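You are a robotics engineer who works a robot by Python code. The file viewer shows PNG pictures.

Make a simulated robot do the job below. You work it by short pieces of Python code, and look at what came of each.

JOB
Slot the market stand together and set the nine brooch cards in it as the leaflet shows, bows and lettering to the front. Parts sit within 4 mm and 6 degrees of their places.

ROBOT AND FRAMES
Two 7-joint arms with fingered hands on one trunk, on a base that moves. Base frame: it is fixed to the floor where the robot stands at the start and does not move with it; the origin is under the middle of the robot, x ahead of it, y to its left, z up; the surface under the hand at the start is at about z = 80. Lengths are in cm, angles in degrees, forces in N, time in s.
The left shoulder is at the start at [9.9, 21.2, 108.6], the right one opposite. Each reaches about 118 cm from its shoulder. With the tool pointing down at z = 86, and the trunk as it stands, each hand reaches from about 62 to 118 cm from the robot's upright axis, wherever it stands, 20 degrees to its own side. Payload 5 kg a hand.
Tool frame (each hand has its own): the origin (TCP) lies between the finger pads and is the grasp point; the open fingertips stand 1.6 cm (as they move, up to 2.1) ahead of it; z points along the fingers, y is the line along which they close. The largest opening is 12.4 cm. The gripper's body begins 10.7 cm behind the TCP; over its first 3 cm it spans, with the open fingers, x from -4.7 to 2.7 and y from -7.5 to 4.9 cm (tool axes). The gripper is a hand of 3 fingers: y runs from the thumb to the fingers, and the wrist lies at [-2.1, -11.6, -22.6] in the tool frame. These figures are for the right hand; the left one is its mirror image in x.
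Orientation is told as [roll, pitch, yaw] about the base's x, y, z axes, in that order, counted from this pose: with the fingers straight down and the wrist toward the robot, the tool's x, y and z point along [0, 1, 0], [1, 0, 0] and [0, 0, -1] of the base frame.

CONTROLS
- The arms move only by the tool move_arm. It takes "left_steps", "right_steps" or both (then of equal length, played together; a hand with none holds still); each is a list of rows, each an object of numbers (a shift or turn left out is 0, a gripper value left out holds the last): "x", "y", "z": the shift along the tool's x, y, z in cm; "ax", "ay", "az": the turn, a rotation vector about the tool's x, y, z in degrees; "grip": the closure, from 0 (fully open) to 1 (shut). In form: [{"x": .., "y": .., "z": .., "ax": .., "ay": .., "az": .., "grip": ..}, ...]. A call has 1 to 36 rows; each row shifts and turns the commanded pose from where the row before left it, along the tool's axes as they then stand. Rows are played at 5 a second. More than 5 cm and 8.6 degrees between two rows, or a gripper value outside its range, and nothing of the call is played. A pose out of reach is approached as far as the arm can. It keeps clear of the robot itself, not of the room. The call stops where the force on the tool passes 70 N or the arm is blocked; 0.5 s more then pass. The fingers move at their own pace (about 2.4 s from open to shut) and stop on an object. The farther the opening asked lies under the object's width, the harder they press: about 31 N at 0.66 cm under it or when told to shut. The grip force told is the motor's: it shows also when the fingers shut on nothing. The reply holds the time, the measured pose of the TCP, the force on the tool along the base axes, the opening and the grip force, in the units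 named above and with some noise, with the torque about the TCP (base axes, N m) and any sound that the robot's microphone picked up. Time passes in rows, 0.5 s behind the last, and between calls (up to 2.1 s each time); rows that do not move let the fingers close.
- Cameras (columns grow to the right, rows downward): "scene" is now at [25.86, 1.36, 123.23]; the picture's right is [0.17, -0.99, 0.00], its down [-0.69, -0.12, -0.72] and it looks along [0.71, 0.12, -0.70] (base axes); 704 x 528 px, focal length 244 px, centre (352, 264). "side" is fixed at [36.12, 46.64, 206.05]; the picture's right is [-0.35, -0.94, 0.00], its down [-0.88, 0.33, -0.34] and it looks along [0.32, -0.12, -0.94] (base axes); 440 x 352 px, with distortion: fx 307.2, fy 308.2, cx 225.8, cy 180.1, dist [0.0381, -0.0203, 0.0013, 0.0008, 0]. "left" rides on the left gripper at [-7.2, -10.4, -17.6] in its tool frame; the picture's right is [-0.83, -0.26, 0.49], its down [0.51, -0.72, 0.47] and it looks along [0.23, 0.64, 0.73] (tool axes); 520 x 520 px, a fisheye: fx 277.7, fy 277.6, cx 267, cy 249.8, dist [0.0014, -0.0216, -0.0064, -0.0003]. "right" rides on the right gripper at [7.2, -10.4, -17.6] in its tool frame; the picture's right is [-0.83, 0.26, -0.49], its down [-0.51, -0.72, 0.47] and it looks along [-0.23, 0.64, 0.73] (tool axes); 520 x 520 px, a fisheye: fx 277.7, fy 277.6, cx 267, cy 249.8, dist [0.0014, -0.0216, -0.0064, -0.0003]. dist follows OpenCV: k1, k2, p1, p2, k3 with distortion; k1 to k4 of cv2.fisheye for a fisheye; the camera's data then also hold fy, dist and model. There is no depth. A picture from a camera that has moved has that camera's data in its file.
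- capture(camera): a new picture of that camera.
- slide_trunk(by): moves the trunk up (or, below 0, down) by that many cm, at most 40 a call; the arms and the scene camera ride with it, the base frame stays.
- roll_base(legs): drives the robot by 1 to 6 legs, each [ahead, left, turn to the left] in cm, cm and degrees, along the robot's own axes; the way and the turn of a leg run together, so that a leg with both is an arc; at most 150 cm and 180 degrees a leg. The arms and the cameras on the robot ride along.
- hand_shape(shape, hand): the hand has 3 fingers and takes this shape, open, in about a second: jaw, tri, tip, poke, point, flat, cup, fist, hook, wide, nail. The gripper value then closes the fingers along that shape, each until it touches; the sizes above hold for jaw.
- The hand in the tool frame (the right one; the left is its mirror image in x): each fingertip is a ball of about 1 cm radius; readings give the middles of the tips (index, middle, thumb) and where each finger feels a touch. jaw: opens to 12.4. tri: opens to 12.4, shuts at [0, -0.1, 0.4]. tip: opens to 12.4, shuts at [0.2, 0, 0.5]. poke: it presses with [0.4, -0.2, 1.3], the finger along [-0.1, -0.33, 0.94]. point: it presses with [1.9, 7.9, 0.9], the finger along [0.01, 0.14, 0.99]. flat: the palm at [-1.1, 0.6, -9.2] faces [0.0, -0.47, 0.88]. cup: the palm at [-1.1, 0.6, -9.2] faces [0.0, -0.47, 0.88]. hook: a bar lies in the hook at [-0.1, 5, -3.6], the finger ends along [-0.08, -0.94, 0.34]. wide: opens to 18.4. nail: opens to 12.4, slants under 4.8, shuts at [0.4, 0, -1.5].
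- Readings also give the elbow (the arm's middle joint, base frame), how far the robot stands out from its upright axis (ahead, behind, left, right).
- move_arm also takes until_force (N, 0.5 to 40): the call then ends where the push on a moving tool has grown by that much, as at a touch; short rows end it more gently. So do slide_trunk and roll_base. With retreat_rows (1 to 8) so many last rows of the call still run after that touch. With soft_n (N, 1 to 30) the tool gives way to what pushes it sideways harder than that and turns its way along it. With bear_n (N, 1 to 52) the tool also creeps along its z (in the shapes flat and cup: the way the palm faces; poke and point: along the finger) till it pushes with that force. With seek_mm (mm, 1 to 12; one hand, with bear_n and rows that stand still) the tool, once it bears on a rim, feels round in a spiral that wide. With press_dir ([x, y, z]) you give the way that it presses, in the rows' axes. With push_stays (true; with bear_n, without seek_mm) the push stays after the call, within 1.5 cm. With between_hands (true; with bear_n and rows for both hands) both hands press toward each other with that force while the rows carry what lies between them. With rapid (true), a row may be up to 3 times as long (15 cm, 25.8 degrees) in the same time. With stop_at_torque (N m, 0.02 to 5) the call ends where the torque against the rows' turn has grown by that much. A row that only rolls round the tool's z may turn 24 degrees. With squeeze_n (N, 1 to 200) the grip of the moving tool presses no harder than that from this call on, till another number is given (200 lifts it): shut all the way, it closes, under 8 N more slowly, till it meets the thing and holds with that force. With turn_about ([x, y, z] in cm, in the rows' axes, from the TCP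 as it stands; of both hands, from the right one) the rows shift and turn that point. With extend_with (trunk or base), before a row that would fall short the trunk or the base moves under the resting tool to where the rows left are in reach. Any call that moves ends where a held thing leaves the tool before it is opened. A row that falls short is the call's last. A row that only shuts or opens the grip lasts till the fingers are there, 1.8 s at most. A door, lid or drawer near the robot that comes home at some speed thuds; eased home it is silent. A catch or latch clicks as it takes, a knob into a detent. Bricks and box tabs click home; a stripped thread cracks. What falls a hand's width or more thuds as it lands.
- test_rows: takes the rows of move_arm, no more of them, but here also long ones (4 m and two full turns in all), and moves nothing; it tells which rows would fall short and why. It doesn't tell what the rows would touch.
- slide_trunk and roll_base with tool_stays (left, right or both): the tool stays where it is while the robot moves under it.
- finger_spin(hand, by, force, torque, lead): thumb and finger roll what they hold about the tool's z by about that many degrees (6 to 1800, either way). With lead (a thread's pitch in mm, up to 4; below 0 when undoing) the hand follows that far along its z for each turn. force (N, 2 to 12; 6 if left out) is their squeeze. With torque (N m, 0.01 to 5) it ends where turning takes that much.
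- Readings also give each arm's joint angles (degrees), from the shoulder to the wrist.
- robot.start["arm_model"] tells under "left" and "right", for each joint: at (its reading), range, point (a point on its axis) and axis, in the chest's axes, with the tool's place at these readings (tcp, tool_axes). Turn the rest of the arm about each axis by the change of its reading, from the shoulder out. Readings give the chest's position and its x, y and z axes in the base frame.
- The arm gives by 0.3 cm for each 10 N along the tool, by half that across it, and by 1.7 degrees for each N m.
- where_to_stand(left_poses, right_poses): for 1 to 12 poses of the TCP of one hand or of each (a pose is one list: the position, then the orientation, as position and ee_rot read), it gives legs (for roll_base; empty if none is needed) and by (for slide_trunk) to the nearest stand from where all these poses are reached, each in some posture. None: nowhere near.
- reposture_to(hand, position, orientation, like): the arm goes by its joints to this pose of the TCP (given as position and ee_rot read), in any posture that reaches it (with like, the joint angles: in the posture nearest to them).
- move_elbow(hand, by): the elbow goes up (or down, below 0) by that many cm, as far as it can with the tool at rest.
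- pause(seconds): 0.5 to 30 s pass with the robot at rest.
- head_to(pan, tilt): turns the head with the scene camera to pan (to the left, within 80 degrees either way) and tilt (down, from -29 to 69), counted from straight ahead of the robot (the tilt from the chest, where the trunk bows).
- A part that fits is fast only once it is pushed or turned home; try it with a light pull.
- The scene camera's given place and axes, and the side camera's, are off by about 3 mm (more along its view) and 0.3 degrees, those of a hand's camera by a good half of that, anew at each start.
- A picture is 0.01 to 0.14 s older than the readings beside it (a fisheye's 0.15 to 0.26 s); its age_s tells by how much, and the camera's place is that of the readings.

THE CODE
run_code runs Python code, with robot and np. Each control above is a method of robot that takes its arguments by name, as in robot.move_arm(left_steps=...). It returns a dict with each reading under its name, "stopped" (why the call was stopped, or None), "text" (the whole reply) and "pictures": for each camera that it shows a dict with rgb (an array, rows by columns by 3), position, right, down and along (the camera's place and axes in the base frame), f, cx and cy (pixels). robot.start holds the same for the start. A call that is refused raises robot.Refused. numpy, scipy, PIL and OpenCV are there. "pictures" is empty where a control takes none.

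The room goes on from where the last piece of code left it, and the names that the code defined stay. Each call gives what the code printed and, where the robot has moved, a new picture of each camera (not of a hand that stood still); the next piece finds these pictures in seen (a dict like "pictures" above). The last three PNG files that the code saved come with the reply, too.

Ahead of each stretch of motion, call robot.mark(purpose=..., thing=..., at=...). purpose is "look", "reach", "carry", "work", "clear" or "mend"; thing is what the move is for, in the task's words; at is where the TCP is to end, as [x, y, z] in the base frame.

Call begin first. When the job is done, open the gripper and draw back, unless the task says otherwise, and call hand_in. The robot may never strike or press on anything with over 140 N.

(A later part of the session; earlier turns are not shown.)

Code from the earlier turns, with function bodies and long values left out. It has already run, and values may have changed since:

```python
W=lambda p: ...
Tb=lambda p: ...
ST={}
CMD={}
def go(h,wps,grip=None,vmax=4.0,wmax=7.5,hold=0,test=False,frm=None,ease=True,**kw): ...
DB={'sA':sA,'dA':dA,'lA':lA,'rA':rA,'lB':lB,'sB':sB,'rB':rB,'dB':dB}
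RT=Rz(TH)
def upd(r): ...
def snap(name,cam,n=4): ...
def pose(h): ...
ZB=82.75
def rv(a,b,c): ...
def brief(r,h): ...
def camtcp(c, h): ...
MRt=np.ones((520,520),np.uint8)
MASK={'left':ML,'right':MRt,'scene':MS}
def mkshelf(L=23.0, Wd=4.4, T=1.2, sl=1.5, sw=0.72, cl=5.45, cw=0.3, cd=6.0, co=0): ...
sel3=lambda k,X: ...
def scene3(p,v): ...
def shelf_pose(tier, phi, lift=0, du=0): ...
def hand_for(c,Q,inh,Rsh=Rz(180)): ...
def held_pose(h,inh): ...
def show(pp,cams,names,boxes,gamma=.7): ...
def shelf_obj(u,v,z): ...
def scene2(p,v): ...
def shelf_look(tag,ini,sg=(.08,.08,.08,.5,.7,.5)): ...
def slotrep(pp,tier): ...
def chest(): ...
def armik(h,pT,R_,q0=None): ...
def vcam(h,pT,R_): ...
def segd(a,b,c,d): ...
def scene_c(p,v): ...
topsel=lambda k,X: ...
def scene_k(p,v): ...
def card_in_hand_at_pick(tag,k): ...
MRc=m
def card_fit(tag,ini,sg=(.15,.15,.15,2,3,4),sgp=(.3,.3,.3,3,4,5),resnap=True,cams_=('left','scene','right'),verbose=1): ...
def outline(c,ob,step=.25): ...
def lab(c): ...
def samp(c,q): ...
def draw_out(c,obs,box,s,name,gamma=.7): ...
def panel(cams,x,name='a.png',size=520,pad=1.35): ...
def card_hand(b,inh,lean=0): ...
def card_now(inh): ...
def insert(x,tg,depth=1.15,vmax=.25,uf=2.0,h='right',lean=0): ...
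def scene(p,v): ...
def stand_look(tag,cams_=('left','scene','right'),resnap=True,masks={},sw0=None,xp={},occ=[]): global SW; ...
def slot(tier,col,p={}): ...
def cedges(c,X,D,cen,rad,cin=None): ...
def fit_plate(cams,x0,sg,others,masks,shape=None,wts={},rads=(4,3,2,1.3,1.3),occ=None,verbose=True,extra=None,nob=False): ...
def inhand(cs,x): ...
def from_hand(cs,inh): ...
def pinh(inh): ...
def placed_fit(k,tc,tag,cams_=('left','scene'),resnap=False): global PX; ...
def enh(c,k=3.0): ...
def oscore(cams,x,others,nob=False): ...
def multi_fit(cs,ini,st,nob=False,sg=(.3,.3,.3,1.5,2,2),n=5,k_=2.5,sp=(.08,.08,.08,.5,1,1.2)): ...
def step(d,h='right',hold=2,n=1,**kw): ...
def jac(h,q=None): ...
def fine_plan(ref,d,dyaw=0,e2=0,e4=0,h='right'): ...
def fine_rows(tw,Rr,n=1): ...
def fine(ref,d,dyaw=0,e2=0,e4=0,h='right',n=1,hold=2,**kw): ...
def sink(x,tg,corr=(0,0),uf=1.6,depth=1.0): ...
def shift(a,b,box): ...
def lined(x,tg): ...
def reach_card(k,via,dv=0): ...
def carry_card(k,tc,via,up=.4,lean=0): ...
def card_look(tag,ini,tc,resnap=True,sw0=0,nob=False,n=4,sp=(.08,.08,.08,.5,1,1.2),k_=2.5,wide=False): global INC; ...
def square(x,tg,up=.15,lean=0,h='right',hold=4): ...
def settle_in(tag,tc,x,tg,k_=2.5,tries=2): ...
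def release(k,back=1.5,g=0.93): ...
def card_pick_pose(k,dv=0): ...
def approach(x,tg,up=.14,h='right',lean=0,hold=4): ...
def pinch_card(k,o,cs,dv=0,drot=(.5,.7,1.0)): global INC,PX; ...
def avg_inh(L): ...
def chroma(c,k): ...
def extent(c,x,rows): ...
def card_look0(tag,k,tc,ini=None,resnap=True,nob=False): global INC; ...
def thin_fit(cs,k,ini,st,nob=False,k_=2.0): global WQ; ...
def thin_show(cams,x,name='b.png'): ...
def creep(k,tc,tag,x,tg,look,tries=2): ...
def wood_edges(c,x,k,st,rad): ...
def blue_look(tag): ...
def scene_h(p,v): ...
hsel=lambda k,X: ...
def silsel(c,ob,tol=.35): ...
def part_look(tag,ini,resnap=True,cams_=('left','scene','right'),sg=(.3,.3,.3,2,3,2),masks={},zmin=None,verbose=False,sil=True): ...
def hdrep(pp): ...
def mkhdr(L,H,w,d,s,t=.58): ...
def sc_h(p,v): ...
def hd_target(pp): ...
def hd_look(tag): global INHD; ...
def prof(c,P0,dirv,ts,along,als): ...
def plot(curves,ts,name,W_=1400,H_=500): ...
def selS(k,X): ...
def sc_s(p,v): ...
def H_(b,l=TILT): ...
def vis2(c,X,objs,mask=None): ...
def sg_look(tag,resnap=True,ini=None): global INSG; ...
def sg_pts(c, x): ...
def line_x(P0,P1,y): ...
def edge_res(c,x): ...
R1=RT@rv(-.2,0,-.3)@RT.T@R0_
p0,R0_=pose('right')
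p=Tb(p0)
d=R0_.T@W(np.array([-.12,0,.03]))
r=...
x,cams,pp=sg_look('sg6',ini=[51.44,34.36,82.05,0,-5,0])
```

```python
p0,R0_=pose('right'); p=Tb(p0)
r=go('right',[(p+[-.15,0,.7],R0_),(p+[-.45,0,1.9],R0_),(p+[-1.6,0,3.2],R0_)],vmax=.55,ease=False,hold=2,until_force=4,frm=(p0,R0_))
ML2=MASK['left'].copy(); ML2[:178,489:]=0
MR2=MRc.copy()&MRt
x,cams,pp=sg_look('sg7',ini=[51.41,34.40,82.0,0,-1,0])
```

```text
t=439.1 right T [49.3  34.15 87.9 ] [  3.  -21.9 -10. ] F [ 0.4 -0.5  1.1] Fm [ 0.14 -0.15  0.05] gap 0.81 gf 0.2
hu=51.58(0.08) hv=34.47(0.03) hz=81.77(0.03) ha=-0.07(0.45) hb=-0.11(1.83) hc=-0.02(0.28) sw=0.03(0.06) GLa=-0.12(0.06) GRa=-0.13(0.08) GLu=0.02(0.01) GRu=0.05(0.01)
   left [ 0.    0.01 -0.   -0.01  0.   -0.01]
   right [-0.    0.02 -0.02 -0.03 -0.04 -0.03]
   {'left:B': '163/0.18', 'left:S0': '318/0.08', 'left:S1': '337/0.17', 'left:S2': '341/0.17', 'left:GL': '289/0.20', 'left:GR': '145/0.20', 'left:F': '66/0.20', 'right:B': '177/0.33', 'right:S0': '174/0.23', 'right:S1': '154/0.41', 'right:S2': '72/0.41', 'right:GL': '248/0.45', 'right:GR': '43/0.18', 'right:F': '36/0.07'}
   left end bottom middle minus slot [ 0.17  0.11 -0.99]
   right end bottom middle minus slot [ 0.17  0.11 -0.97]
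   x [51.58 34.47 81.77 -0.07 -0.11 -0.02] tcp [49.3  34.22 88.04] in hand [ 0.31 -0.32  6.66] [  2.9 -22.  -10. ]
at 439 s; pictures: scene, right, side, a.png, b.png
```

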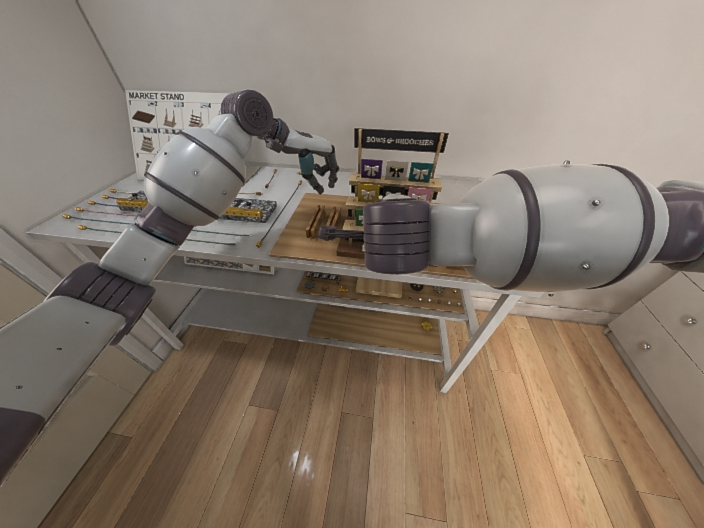

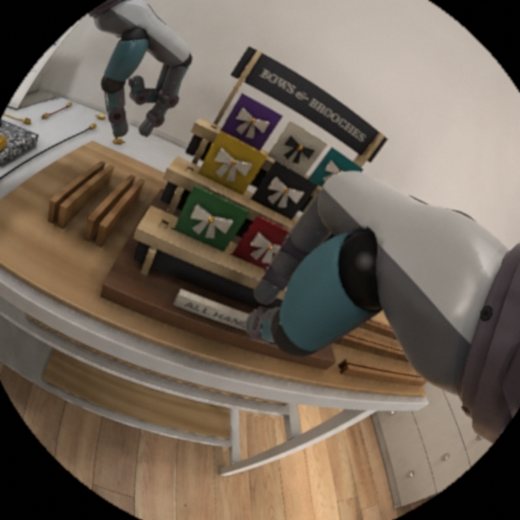

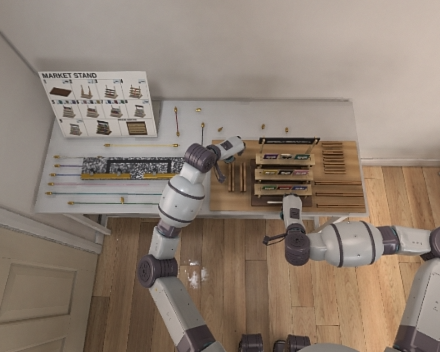

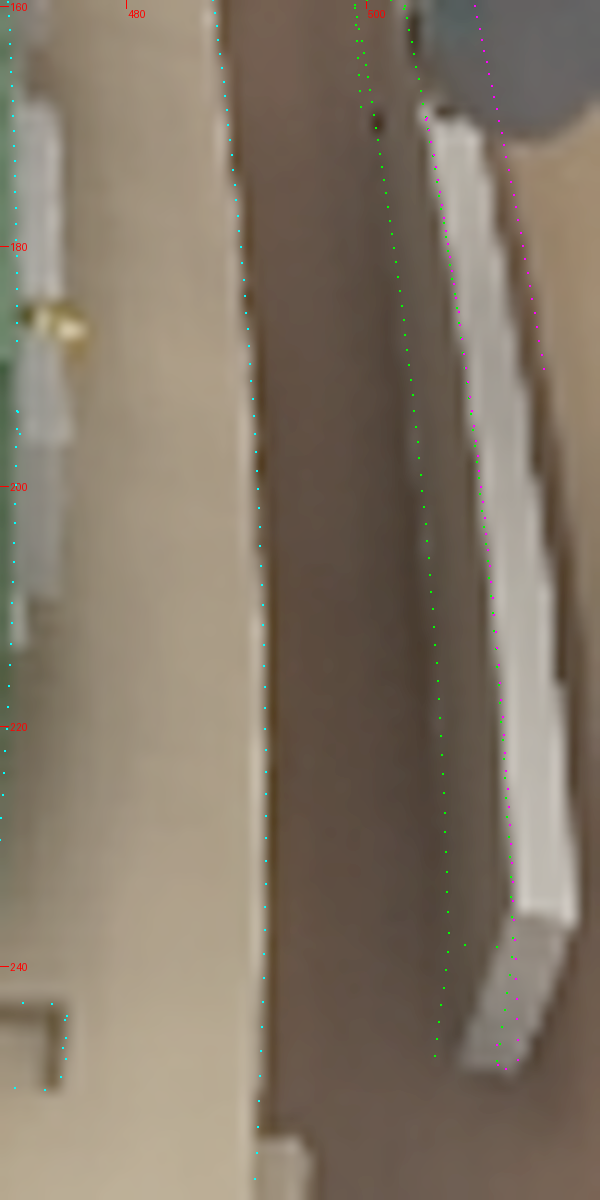

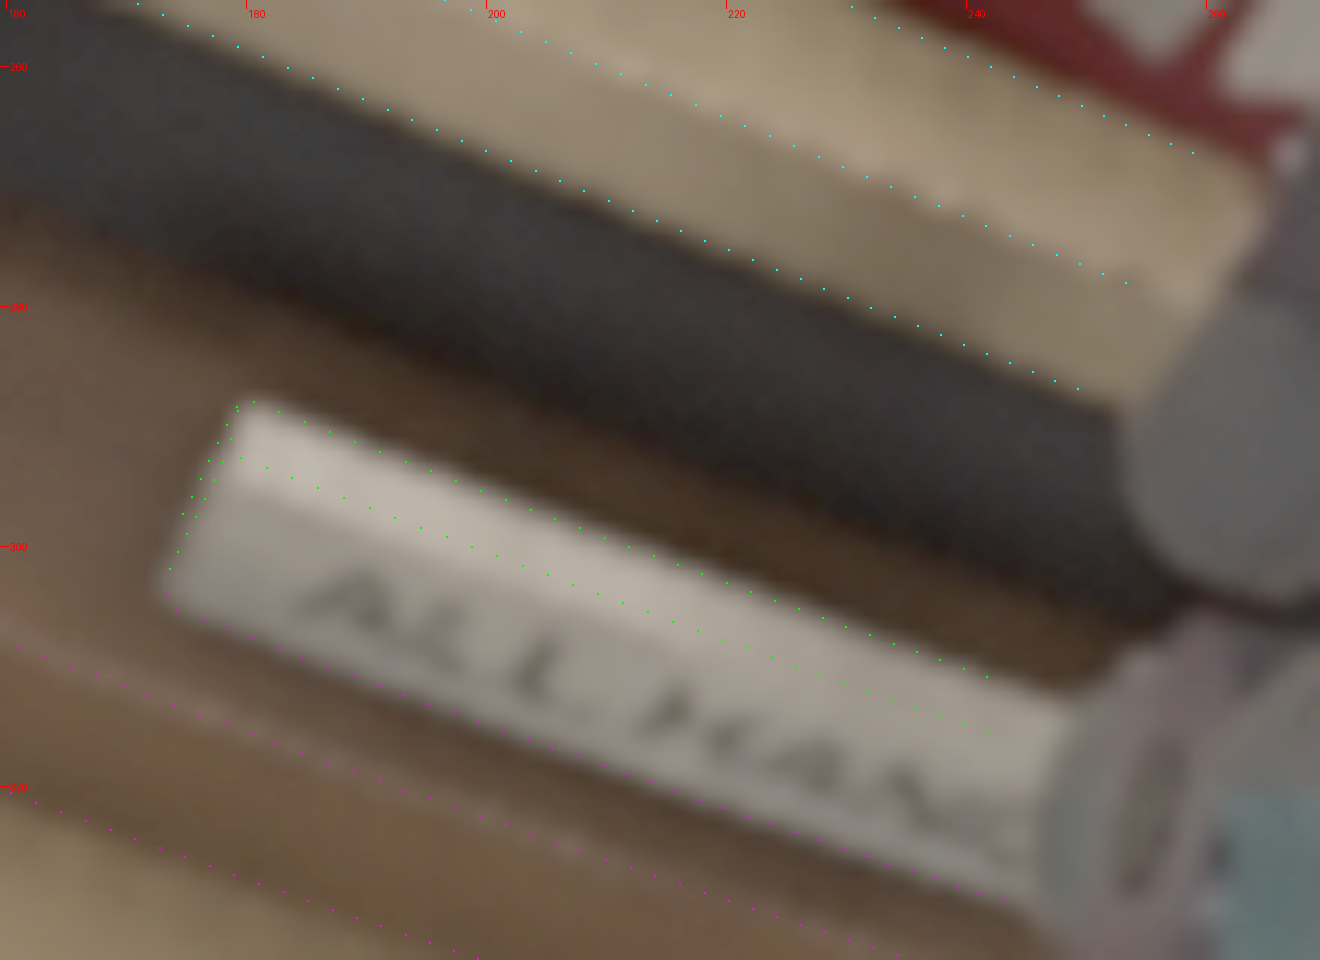

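```python
x,cams,pp=sg_look('sg7',False,ini=[51.42,34.45,82.22,0,-8.7,-.1])
pt,Rt=camtcp(cams['right'],'right'); print(ST['right_fingertips'])
Rm=rv(*x[3:]); print('top front',(x[:3]+Rm@[-.295,0,2.48]).round(2),'top back',(x[:3]+Rm@[.295,0,2.48]).round(2))
cl=cams['left']
pt6=np.array([50.96,34.21,84.7])
for tp in([0.35,1.12,0.46],[0.35,1.35,0.5]):
    B=pt6+Rt@np.array(tp); print(B.round(2),proj(cl,np.array([B,B+[.92,0,0],B-[.92,0,0],B+[0,.65,-.65]])).round(1).tolist())
zoom(DB['lsg6'],(480,160,520,210),20,'c.png',5,.6)
```

```text
hu=51.46(0.03) hv=34.49(0.03) hz=82.25(0.03) ha=-0.20(0.42) hb=-9.41(0.66) hc=0.04(0.19) sw=0.03(0.06) GLa=-0.12(0.06) GRa=-0.12(0.08) GLu=0.02(0.01) GRu=0.06(0.01)
   left [-0.    0.   -0.   -0.01 -0.01 -0.  ]
   right [-0.01  0.02 -0.02 -0.02 -0.04 -0.04]
   {'left:B': '157/0.20', 'left:S0': '317/0.08', 'left:S1': '337/0.17', 'left:S2': '341/0.17', 'left:GL': '289/0.20', 'left:GR': '144/0.22', 'left:F': '90/0.07', 'right:B': '178/0.33', 'right:S0': '175/0.21', 'right:S1': '154/0.41', 'right:S2': '72/0.42', 'right:GL': '250/0.45', 'right:GR': '43/0.18', 'right:F': '52/0.21'}
   left end bottom middle minus slot [ 0.04  0.13 -0.53]
   right end bottom middle minus slot [ 0.05  0.13 -0.48]
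   x [51.46 34.49 82.25 -0.2  -9.41  0.04] tcp [49.3  34.22 88.04] in hand [ 0.33 -0.26  6.18] [  1.4 -12.8  -9.6]
[[0.25, 1.41, 0.47], [-1.3, -0.38, -5.77], [-0.03, -1.55, 0.28]]
top front [50.76 34.49 84.64] top back [51.34 34.5  84.74]
[52.21 34.37 84.71] [[501.1, 188.9], [493.6, 188.6], [508.5, 189.2], [501.6, 197.9]]
[52.44 34.33 84.76] [[499.2, 188.2], [491.7, 188.0], [506.7, 188.5], [499.7, 197.2]]
at 439 s; pictures: a.png, b.png, c.png
```

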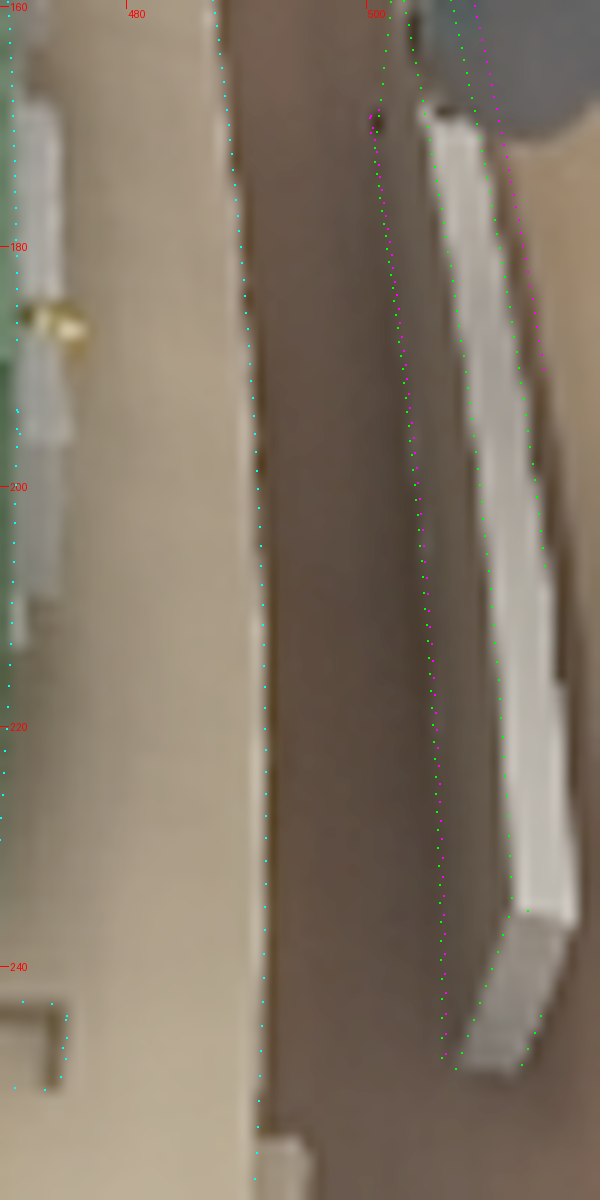

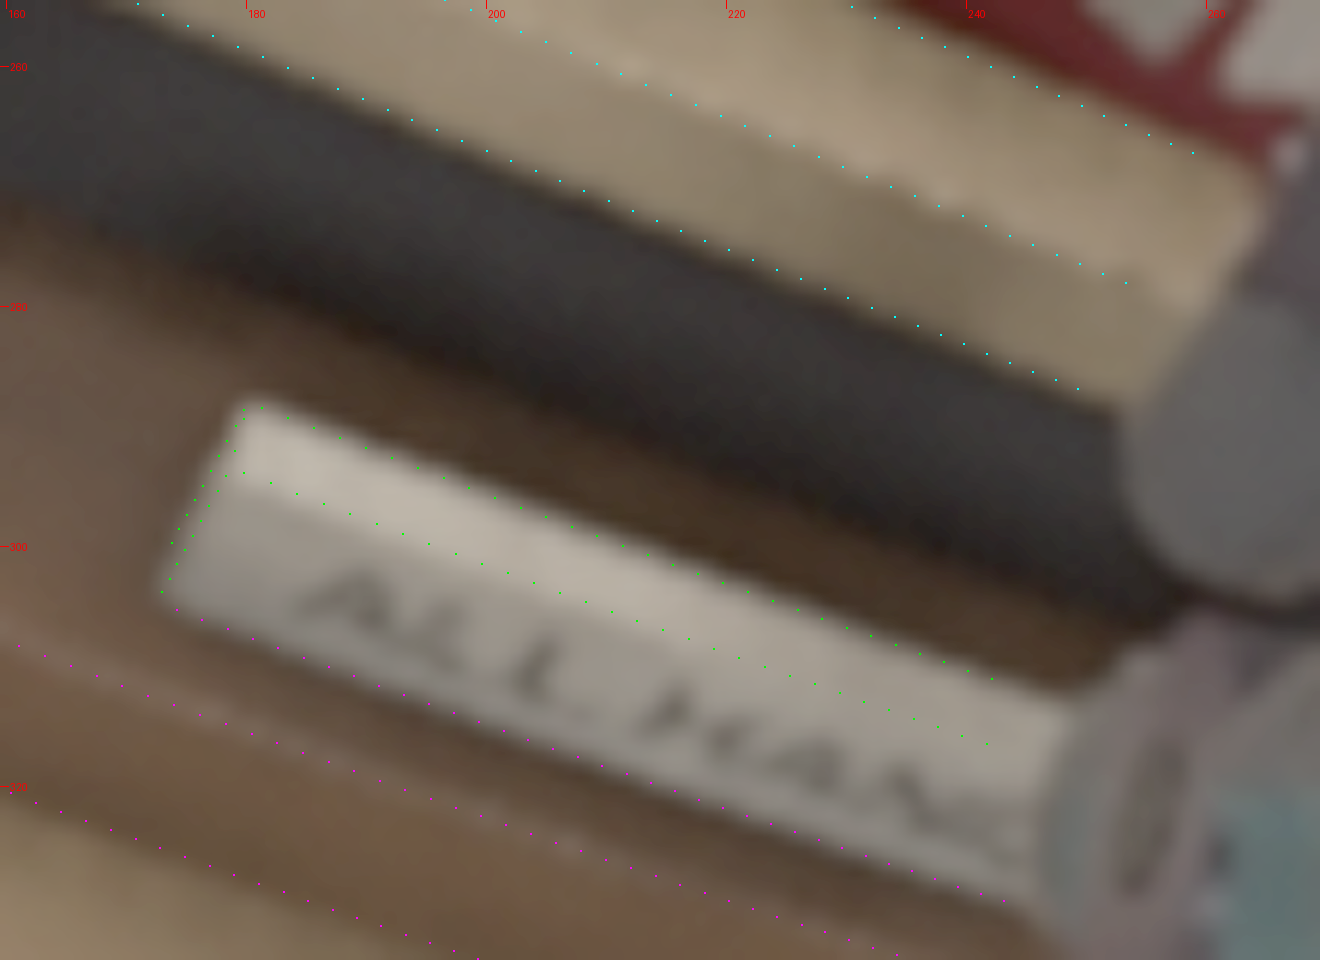

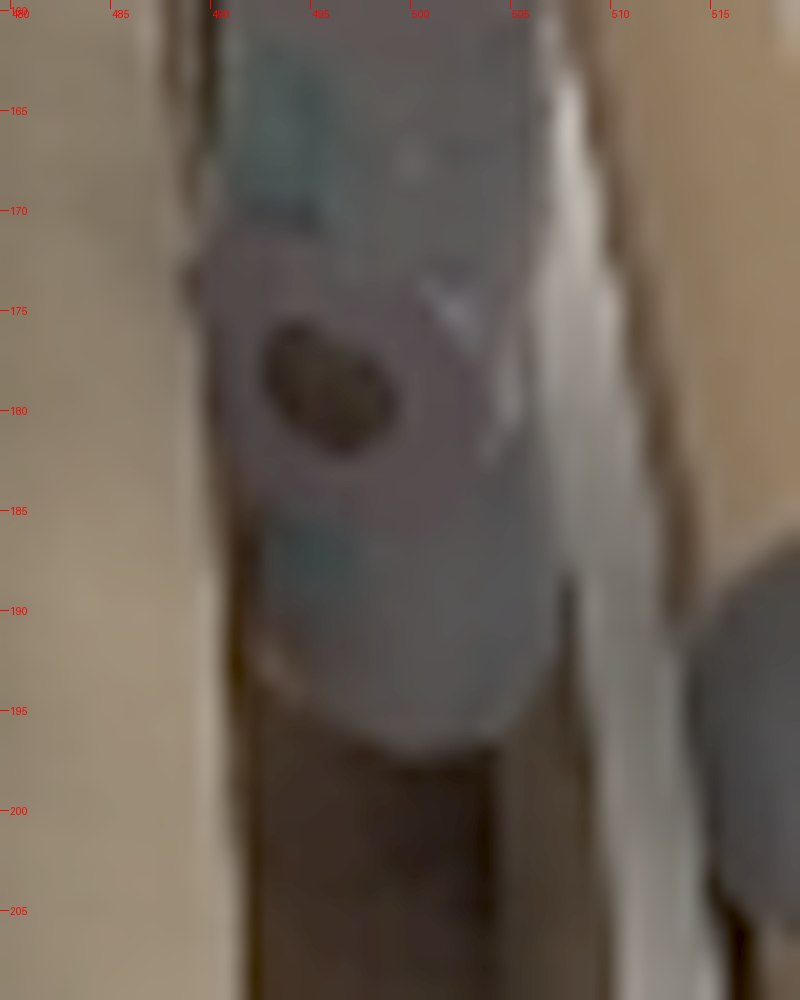

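```python
p0,R0_=pose('right'); p=Tb(p0); Rt=RT.T@R0_
ball=np.array([49.3,34.2,87.99])+Rt@[0.3,1.38,0.5]; print(ball.round(2))
T_=lambda b:(p+np.array(b)-ball,R0_)
robot.mark(purpose='mend',thing='sign',at=list(W(T_([50.47,34.4,85.12])[0])))
r=go('right',[T_([49.8,34.4,86.6]),T_([49.8,34.4,85.4])],vmax=.9,frm=(p0,R0_))
r=go('right',[T_([50.45,34.4,85.12])],vmax=.12,ease=False,hold=3,until_force=3.0,frm=CMD['right'])
print(r.get('right_touch'),r['text'][:200])
ML2=MASK['left'].copy(); ML2[:200,506:]=0
for cm in('right','left'): snap(cm[0]+'sg8',cm)
zoom(DB['lsg8'],(470,140,520,260),10,'a.png',10,.6); zoom(DB['rsg8'],(160,255,290,345),10,'b.png',10,.6)
```

```text
[50.8  34.27 88.06]
t=440.4 right T [48.39 34.17 85.27] [  2.8 -22.1  -9.9] F [ 0.6 -0.1 -0.1] gap 0.81 gf 0.1
t=442.3 right T [48.99 34.27 85.15] [  3.  -22.   -9.9] F [0.2 0.2 0. ] Fm [-0.22 -0.08  0.14] gap 0.81 gf 0.1
None time_s: 442.3
left_position: [83.9, 24.44, 90.09]
left_ee_rot: [0.2, -12.3, -66.7]
left_wrist_force: [0.1, -0.6, -0.5]
left_mean force: [0.22, -0.01, 0.2]
left_moment: [0.02, -0.04, -0.01]
left_finger
at 442 s; pictures: scene, right, side, a.png, b.png
```

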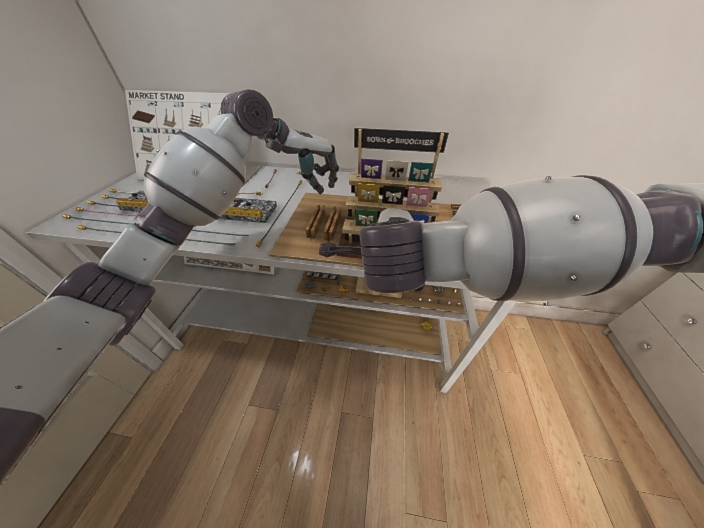

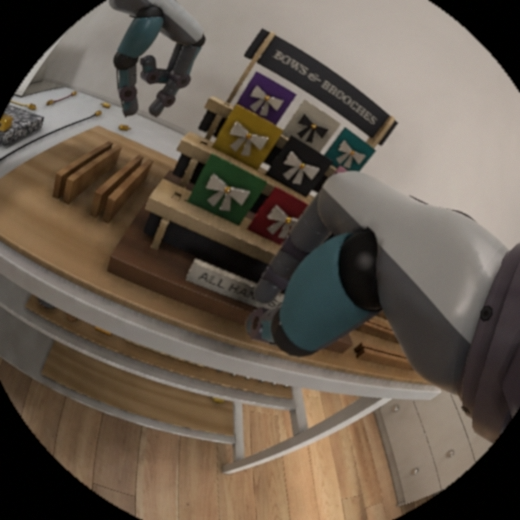

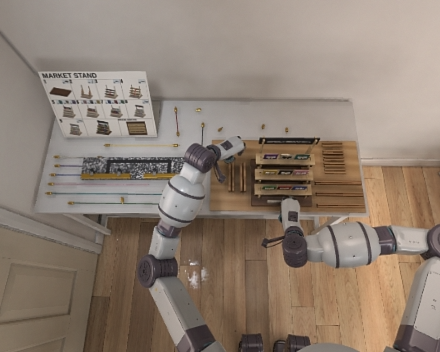

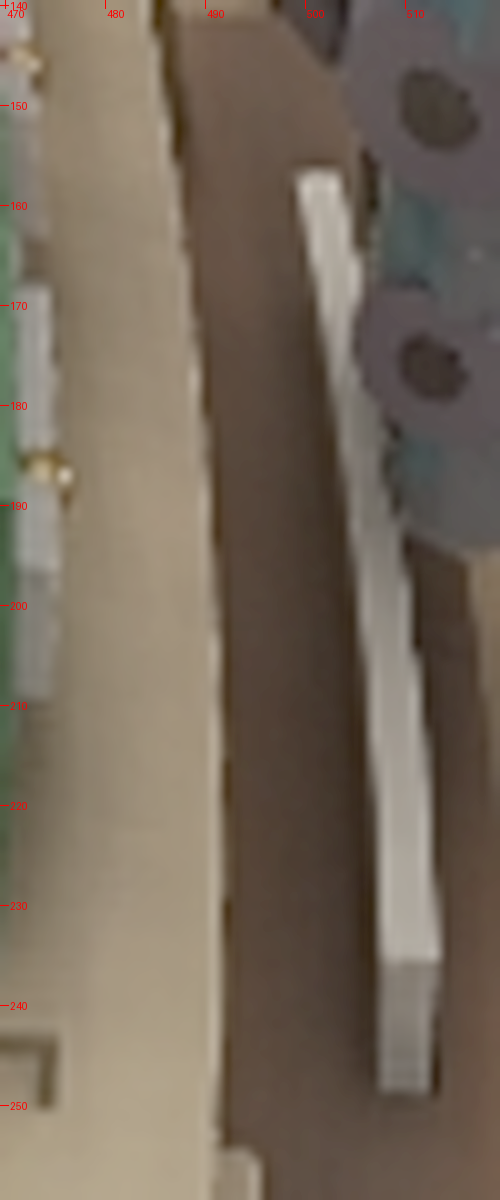

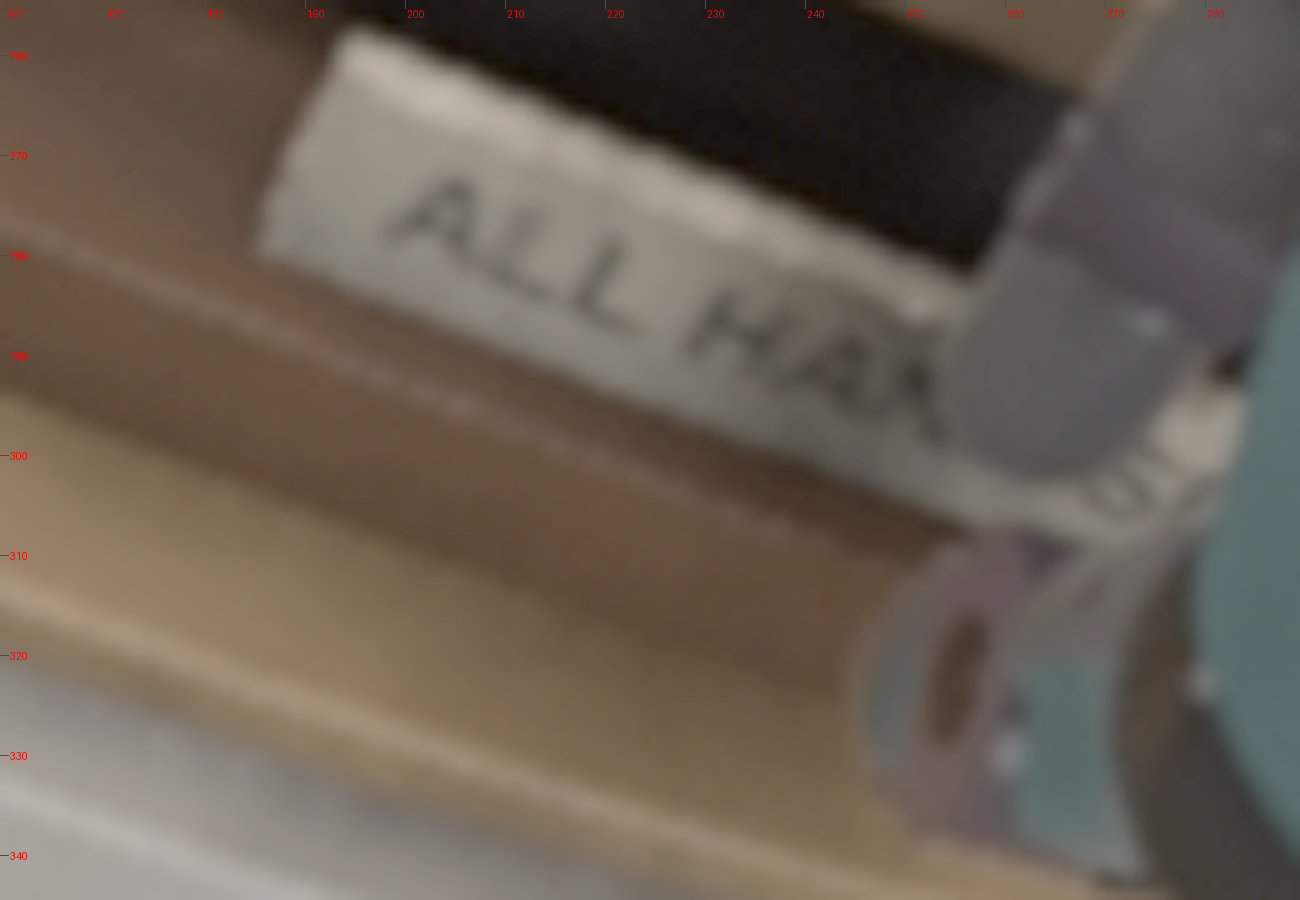

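```python
ML2=MASK['left'].copy(); ML2[:196,504:]=0; ML2[:168,:]=MASK['left'][:168]; ML2[:168,505:]=0; ML2[:152,494:]=0
x,cams,pp=sg_look('sg8',False,ini=[51.42,34.45,82.2,0,4,0])
Rm=rv(*x[3:]); print('top front',(x[:3]+Rm@[-.295,0,2.48]).round(2),'top back',(x[:3]+Rm@[.295,0,2.48]).round(2))
pt,Rt=camtcp(cams['right'],'right'); print('ball',(pt+Rt@[0.3,1.38,0.5]).round(2))
o=sc_s(pp,''); draw(cams['left'],[o['F'],o['B'],o['S0']],(470,145,520,260),10,'a.png',None,.55,list(o.values()))
```

```text
hu=51.32(0.01) hv=34.51(0.02) hz=82.24(0.03) ha=0.02(0.36) hb=5.53(0.38) hc=-0.05(0.11) sw=0.09(0.06) GLa=-0.05(0.05) GRa=-0.16(0.08) GLu=0.03(0.01) GRu=0.04(0.01)
   left [-0.01 -0.    0.    0.   -0.02  0.  ]
   right [ 0.01 -0.    0.01  0.01  0.04 -0.01]
   {'left:B': '166/0.20', 'left:S0': '325/0.17', 'left:S1': '339/0.08', 'left:S2': '343/0.09', 'left:GL': '289/0.21', 'left:GR': '149/0.19', 'left:F': '128/0.16', 'right:B': '125/0.31', 'right:S0': '171/0.31', 'right:S1': '119/0.28', 'right:S2': '41/0.62', 'right:GL': '239/0.44', 'right:GR': '50/0.31', 'right:F': '43/0.12'}
   left end bottom middle minus slot [-0.08  0.15 -0.51]
   right end bottom middle minus slot [-0.09  0.15 -0.51]
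   x [51.32 34.51 82.24  0.02  5.53 -0.05] tcp [48.96 34.25 85.08] in hand [0.49 1.06 3.52] [  4.1 -27.3 -10.4]
top front [51.27 34.51 84.74] top back [51.86 34.51 84.68]
ball [50.45 34.31 85.14]
at 442 s; pictures: b.png, a.png
```

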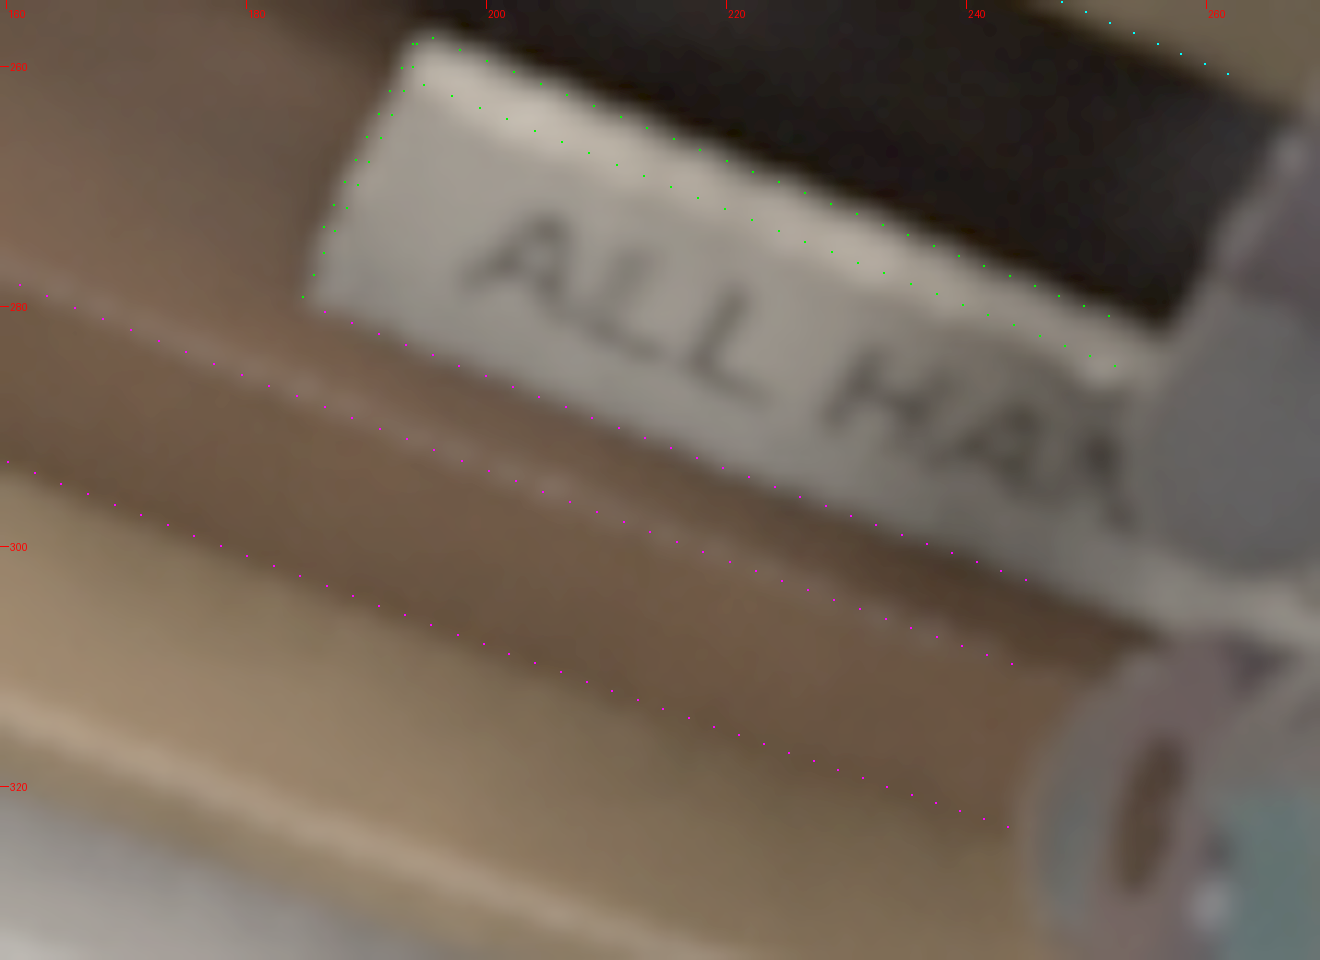

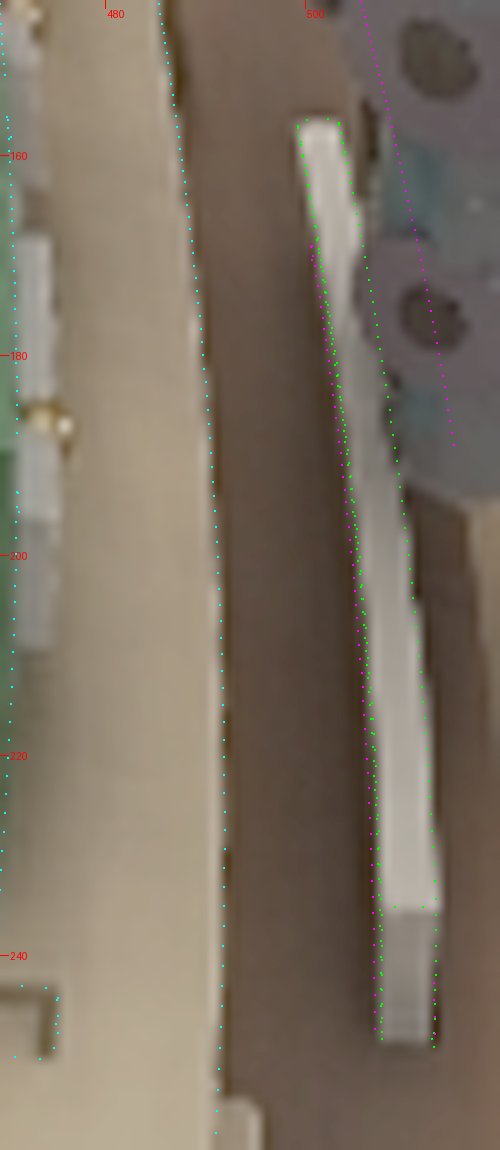

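```python
p0,R0_=pose('right'); p=Tb(p0)
robot.mark(purpose='clear',thing='sign',at=list(W(p+[-1.3,0,1.6])))
r=go('right',[(p+[-.45,0,.1],R0_),(p+[-1.3,0,1.6],R0_)],vmax=.4,ease=False,hold=2,frm=(p0,R0_))
for cm in('right','left'): snap(cm[0]+'sg9',cm)
zoom(DB['lsg9'],(470,140,520,260),10,'a.png',10,.6); zoom(DB['rsg9'],(160,245,290,345),10,'b.png',10,.6)
```

```text
t=444.0 right T [47.8  34.2  86.62] [  2.9 -22.   -9.9] F [-0.6  0.9 -0.2] Fm [ 0.07  0.35 -0.12] gap 0.81 gf 0.0
at 444 s; pictures: scene, right, side, a.png, b.png
```

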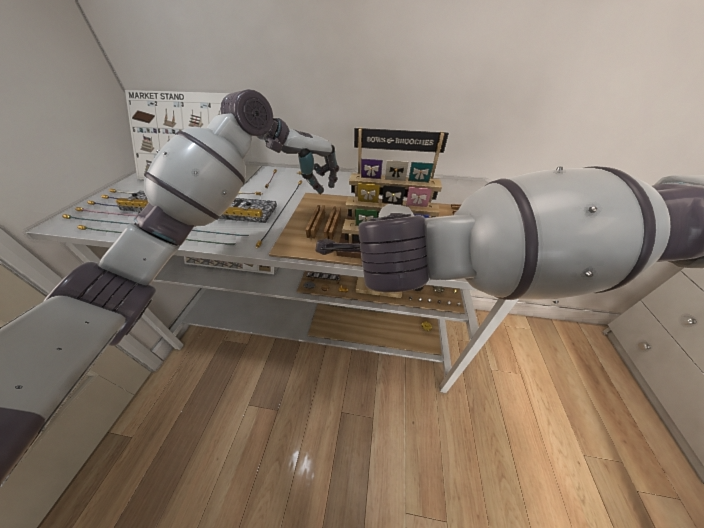

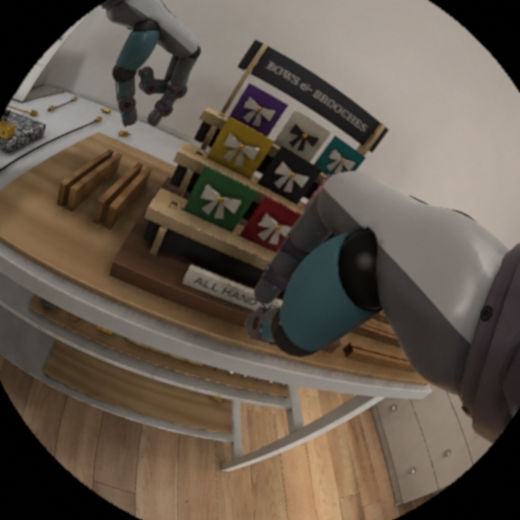

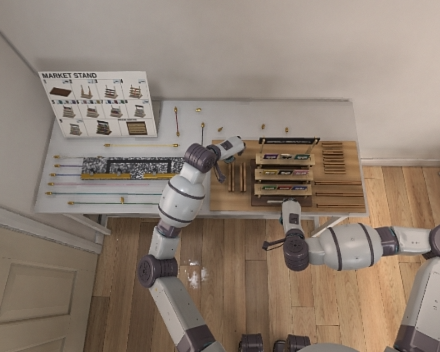

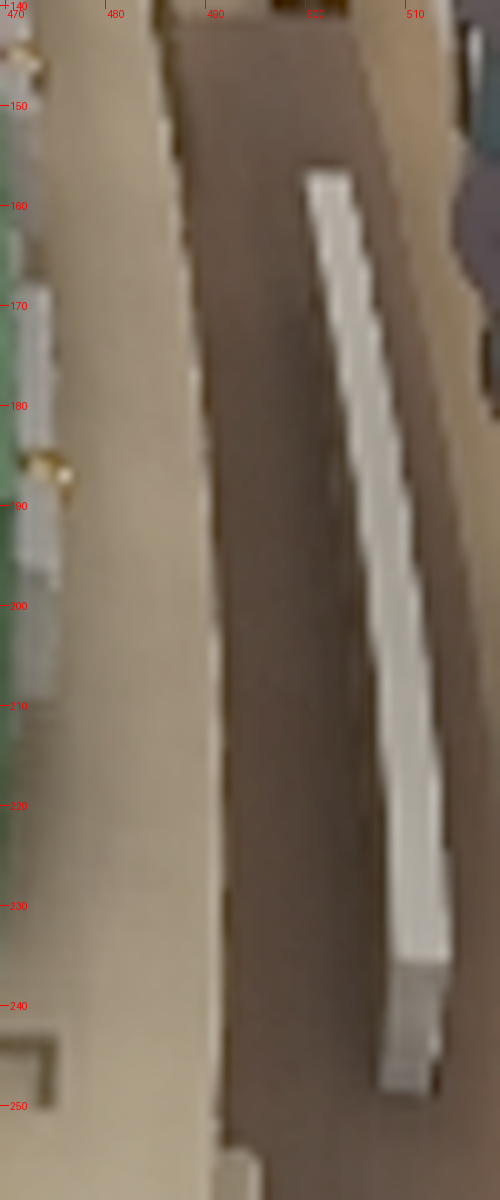

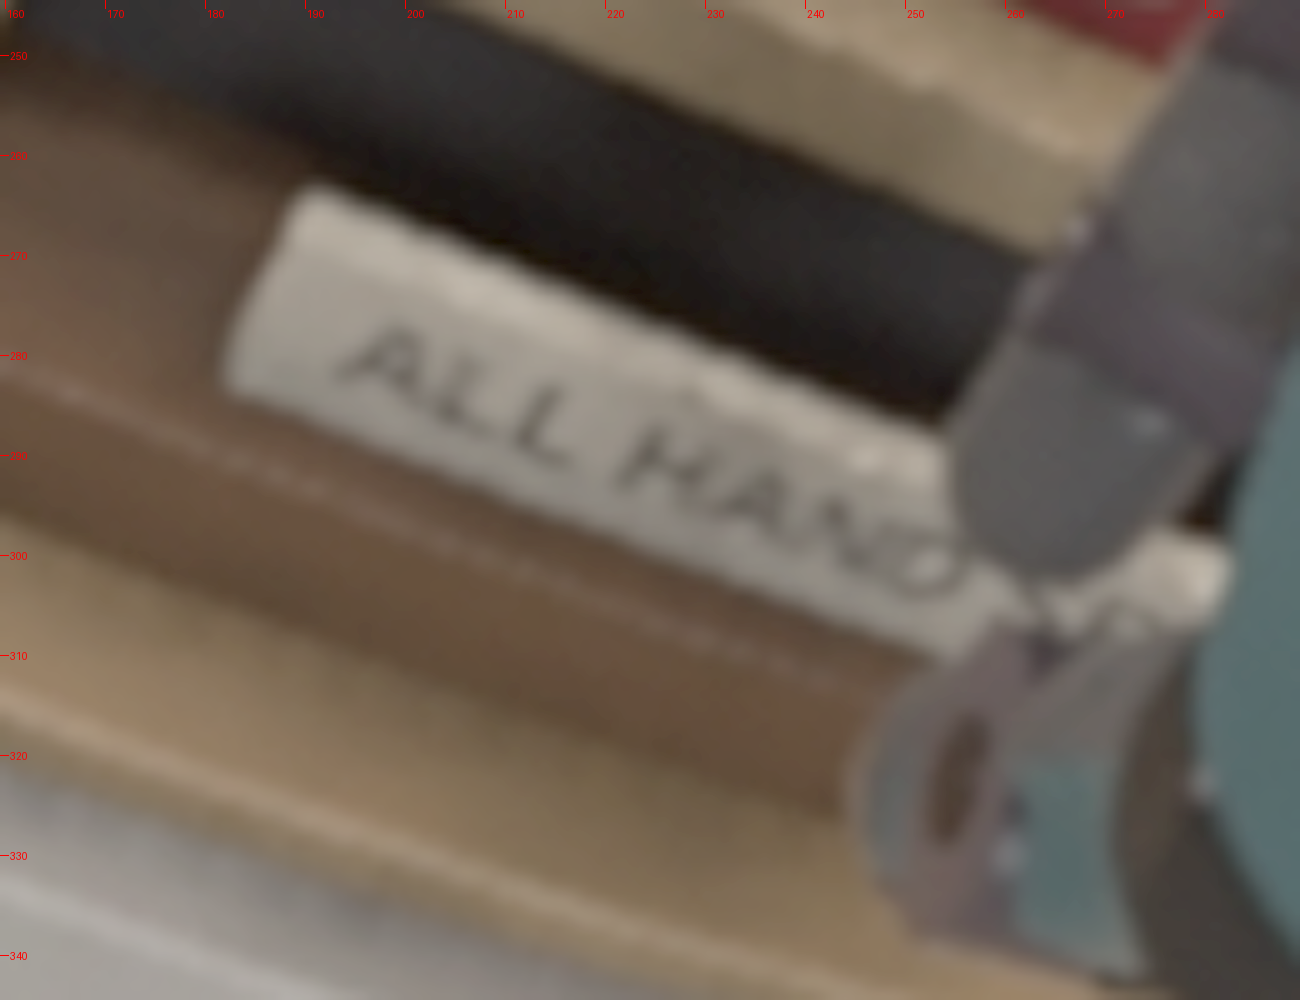

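```python
ML2=MASK['left'].copy(); ML2[:185,513:]=0
x,cams,pp=sg_look('sg9',False,ini=[51.36,34.48,82.2,0,1.5,0])
Rm=rv(*x[3:]); print('top front',(x[:3]+Rm@[-.295,0,2.48]).round(2),'top back',(x[:3]+Rm@[.295,0,2.48]).round(2))
o=sc_s(pp,''); draw(cams['left'],[o['F'],o['B'],o['S0']],(470,145,520,260),10,'a.png',None,.55,list(o.values()))
cl=cams['left']
# the left end: base line, top edge; the far end: top edge
g=np.asarray(DB['lsg9']['rgb'],float).mean(2)
print('near end col 510',g[230:254,510].round().astype(int)); print('far end col 502',g[152:162,502].round().astype(int))
g0=np.asarray(DB['lhd7']['rgb'],float).mean(2); print('empty slot col 510',g0[244:254,510].round().astype(int),' col 503',g0[164:182,503].round().astype(int))
for nm,q in(('near base',(510,248.7)),):
    print(nm,onplane(cl,np.array(q),[0,0,ZB],[0,0,1]).round(2))
```

```text
hu=51.17(0.01) hv=34.52(0.03) hz=82.28(0.03) ha=0.05(0.37) hb=5.98(0.37) hc=-0.04(0.11) sw=0.03(0.06) GLa=-0.06(0.06) GRa=-0.17(0.08) GLu=0.03(0.01) GRu=0.05(0.01)
   left [-0.    0.   -0.   -0.01 -0.    0.  ]
   right [ 0.04 -0.01 -0.03  0.02 -0.03  0.02]
   {'left:B': '163/0.17', 'left:S0': '324/0.17', 'left:S1': '336/0.16', 'left:S2': '342/0.16', 'left:GL': '288/0.20', 'left:GR': '151/0.19', 'left:F': '162/0.16', 'right:B': '138/0.32', 'right:S0': '178/0.30', 'right:S1': '140/0.43', 'right:S2': '55/0.67', 'right:GL': '243/0.46', 'right:GR': '44/0.32', 'right:F': '41/0.09'}
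   left end bottom middle minus slot [-0.23  0.16 -0.47]
   right end bottom middle minus slot [-0.24  0.16 -0.47]
   x [51.17 34.52 82.28  0.05  5.98 -0.04] tcp [47.79 34.28 86.63] in hand [0.53 1.42 5.3 ] [  4.2 -27.9 -10.3]
top front [51.14 34.52 84.78] top back [51.72 34.52 84.72]
near end col 510 [130 130 131 134 135 122  77  71  69  70  73  74  71  67  66  63  67  60  61  34  30  35  35  36]
far end col 502 [ 47  45  44  41  36  94 138 133 134 133]
empty slot col 510 [25 24 24 24 24 39 47 47 47 47]  col 503 [38 38 38 39 41 13  7  8  9  8 21 13 13 13 13 13 14 14]
near base [51.4  40.46 82.75]
at 444 s; pictures: b.png, a.png
```

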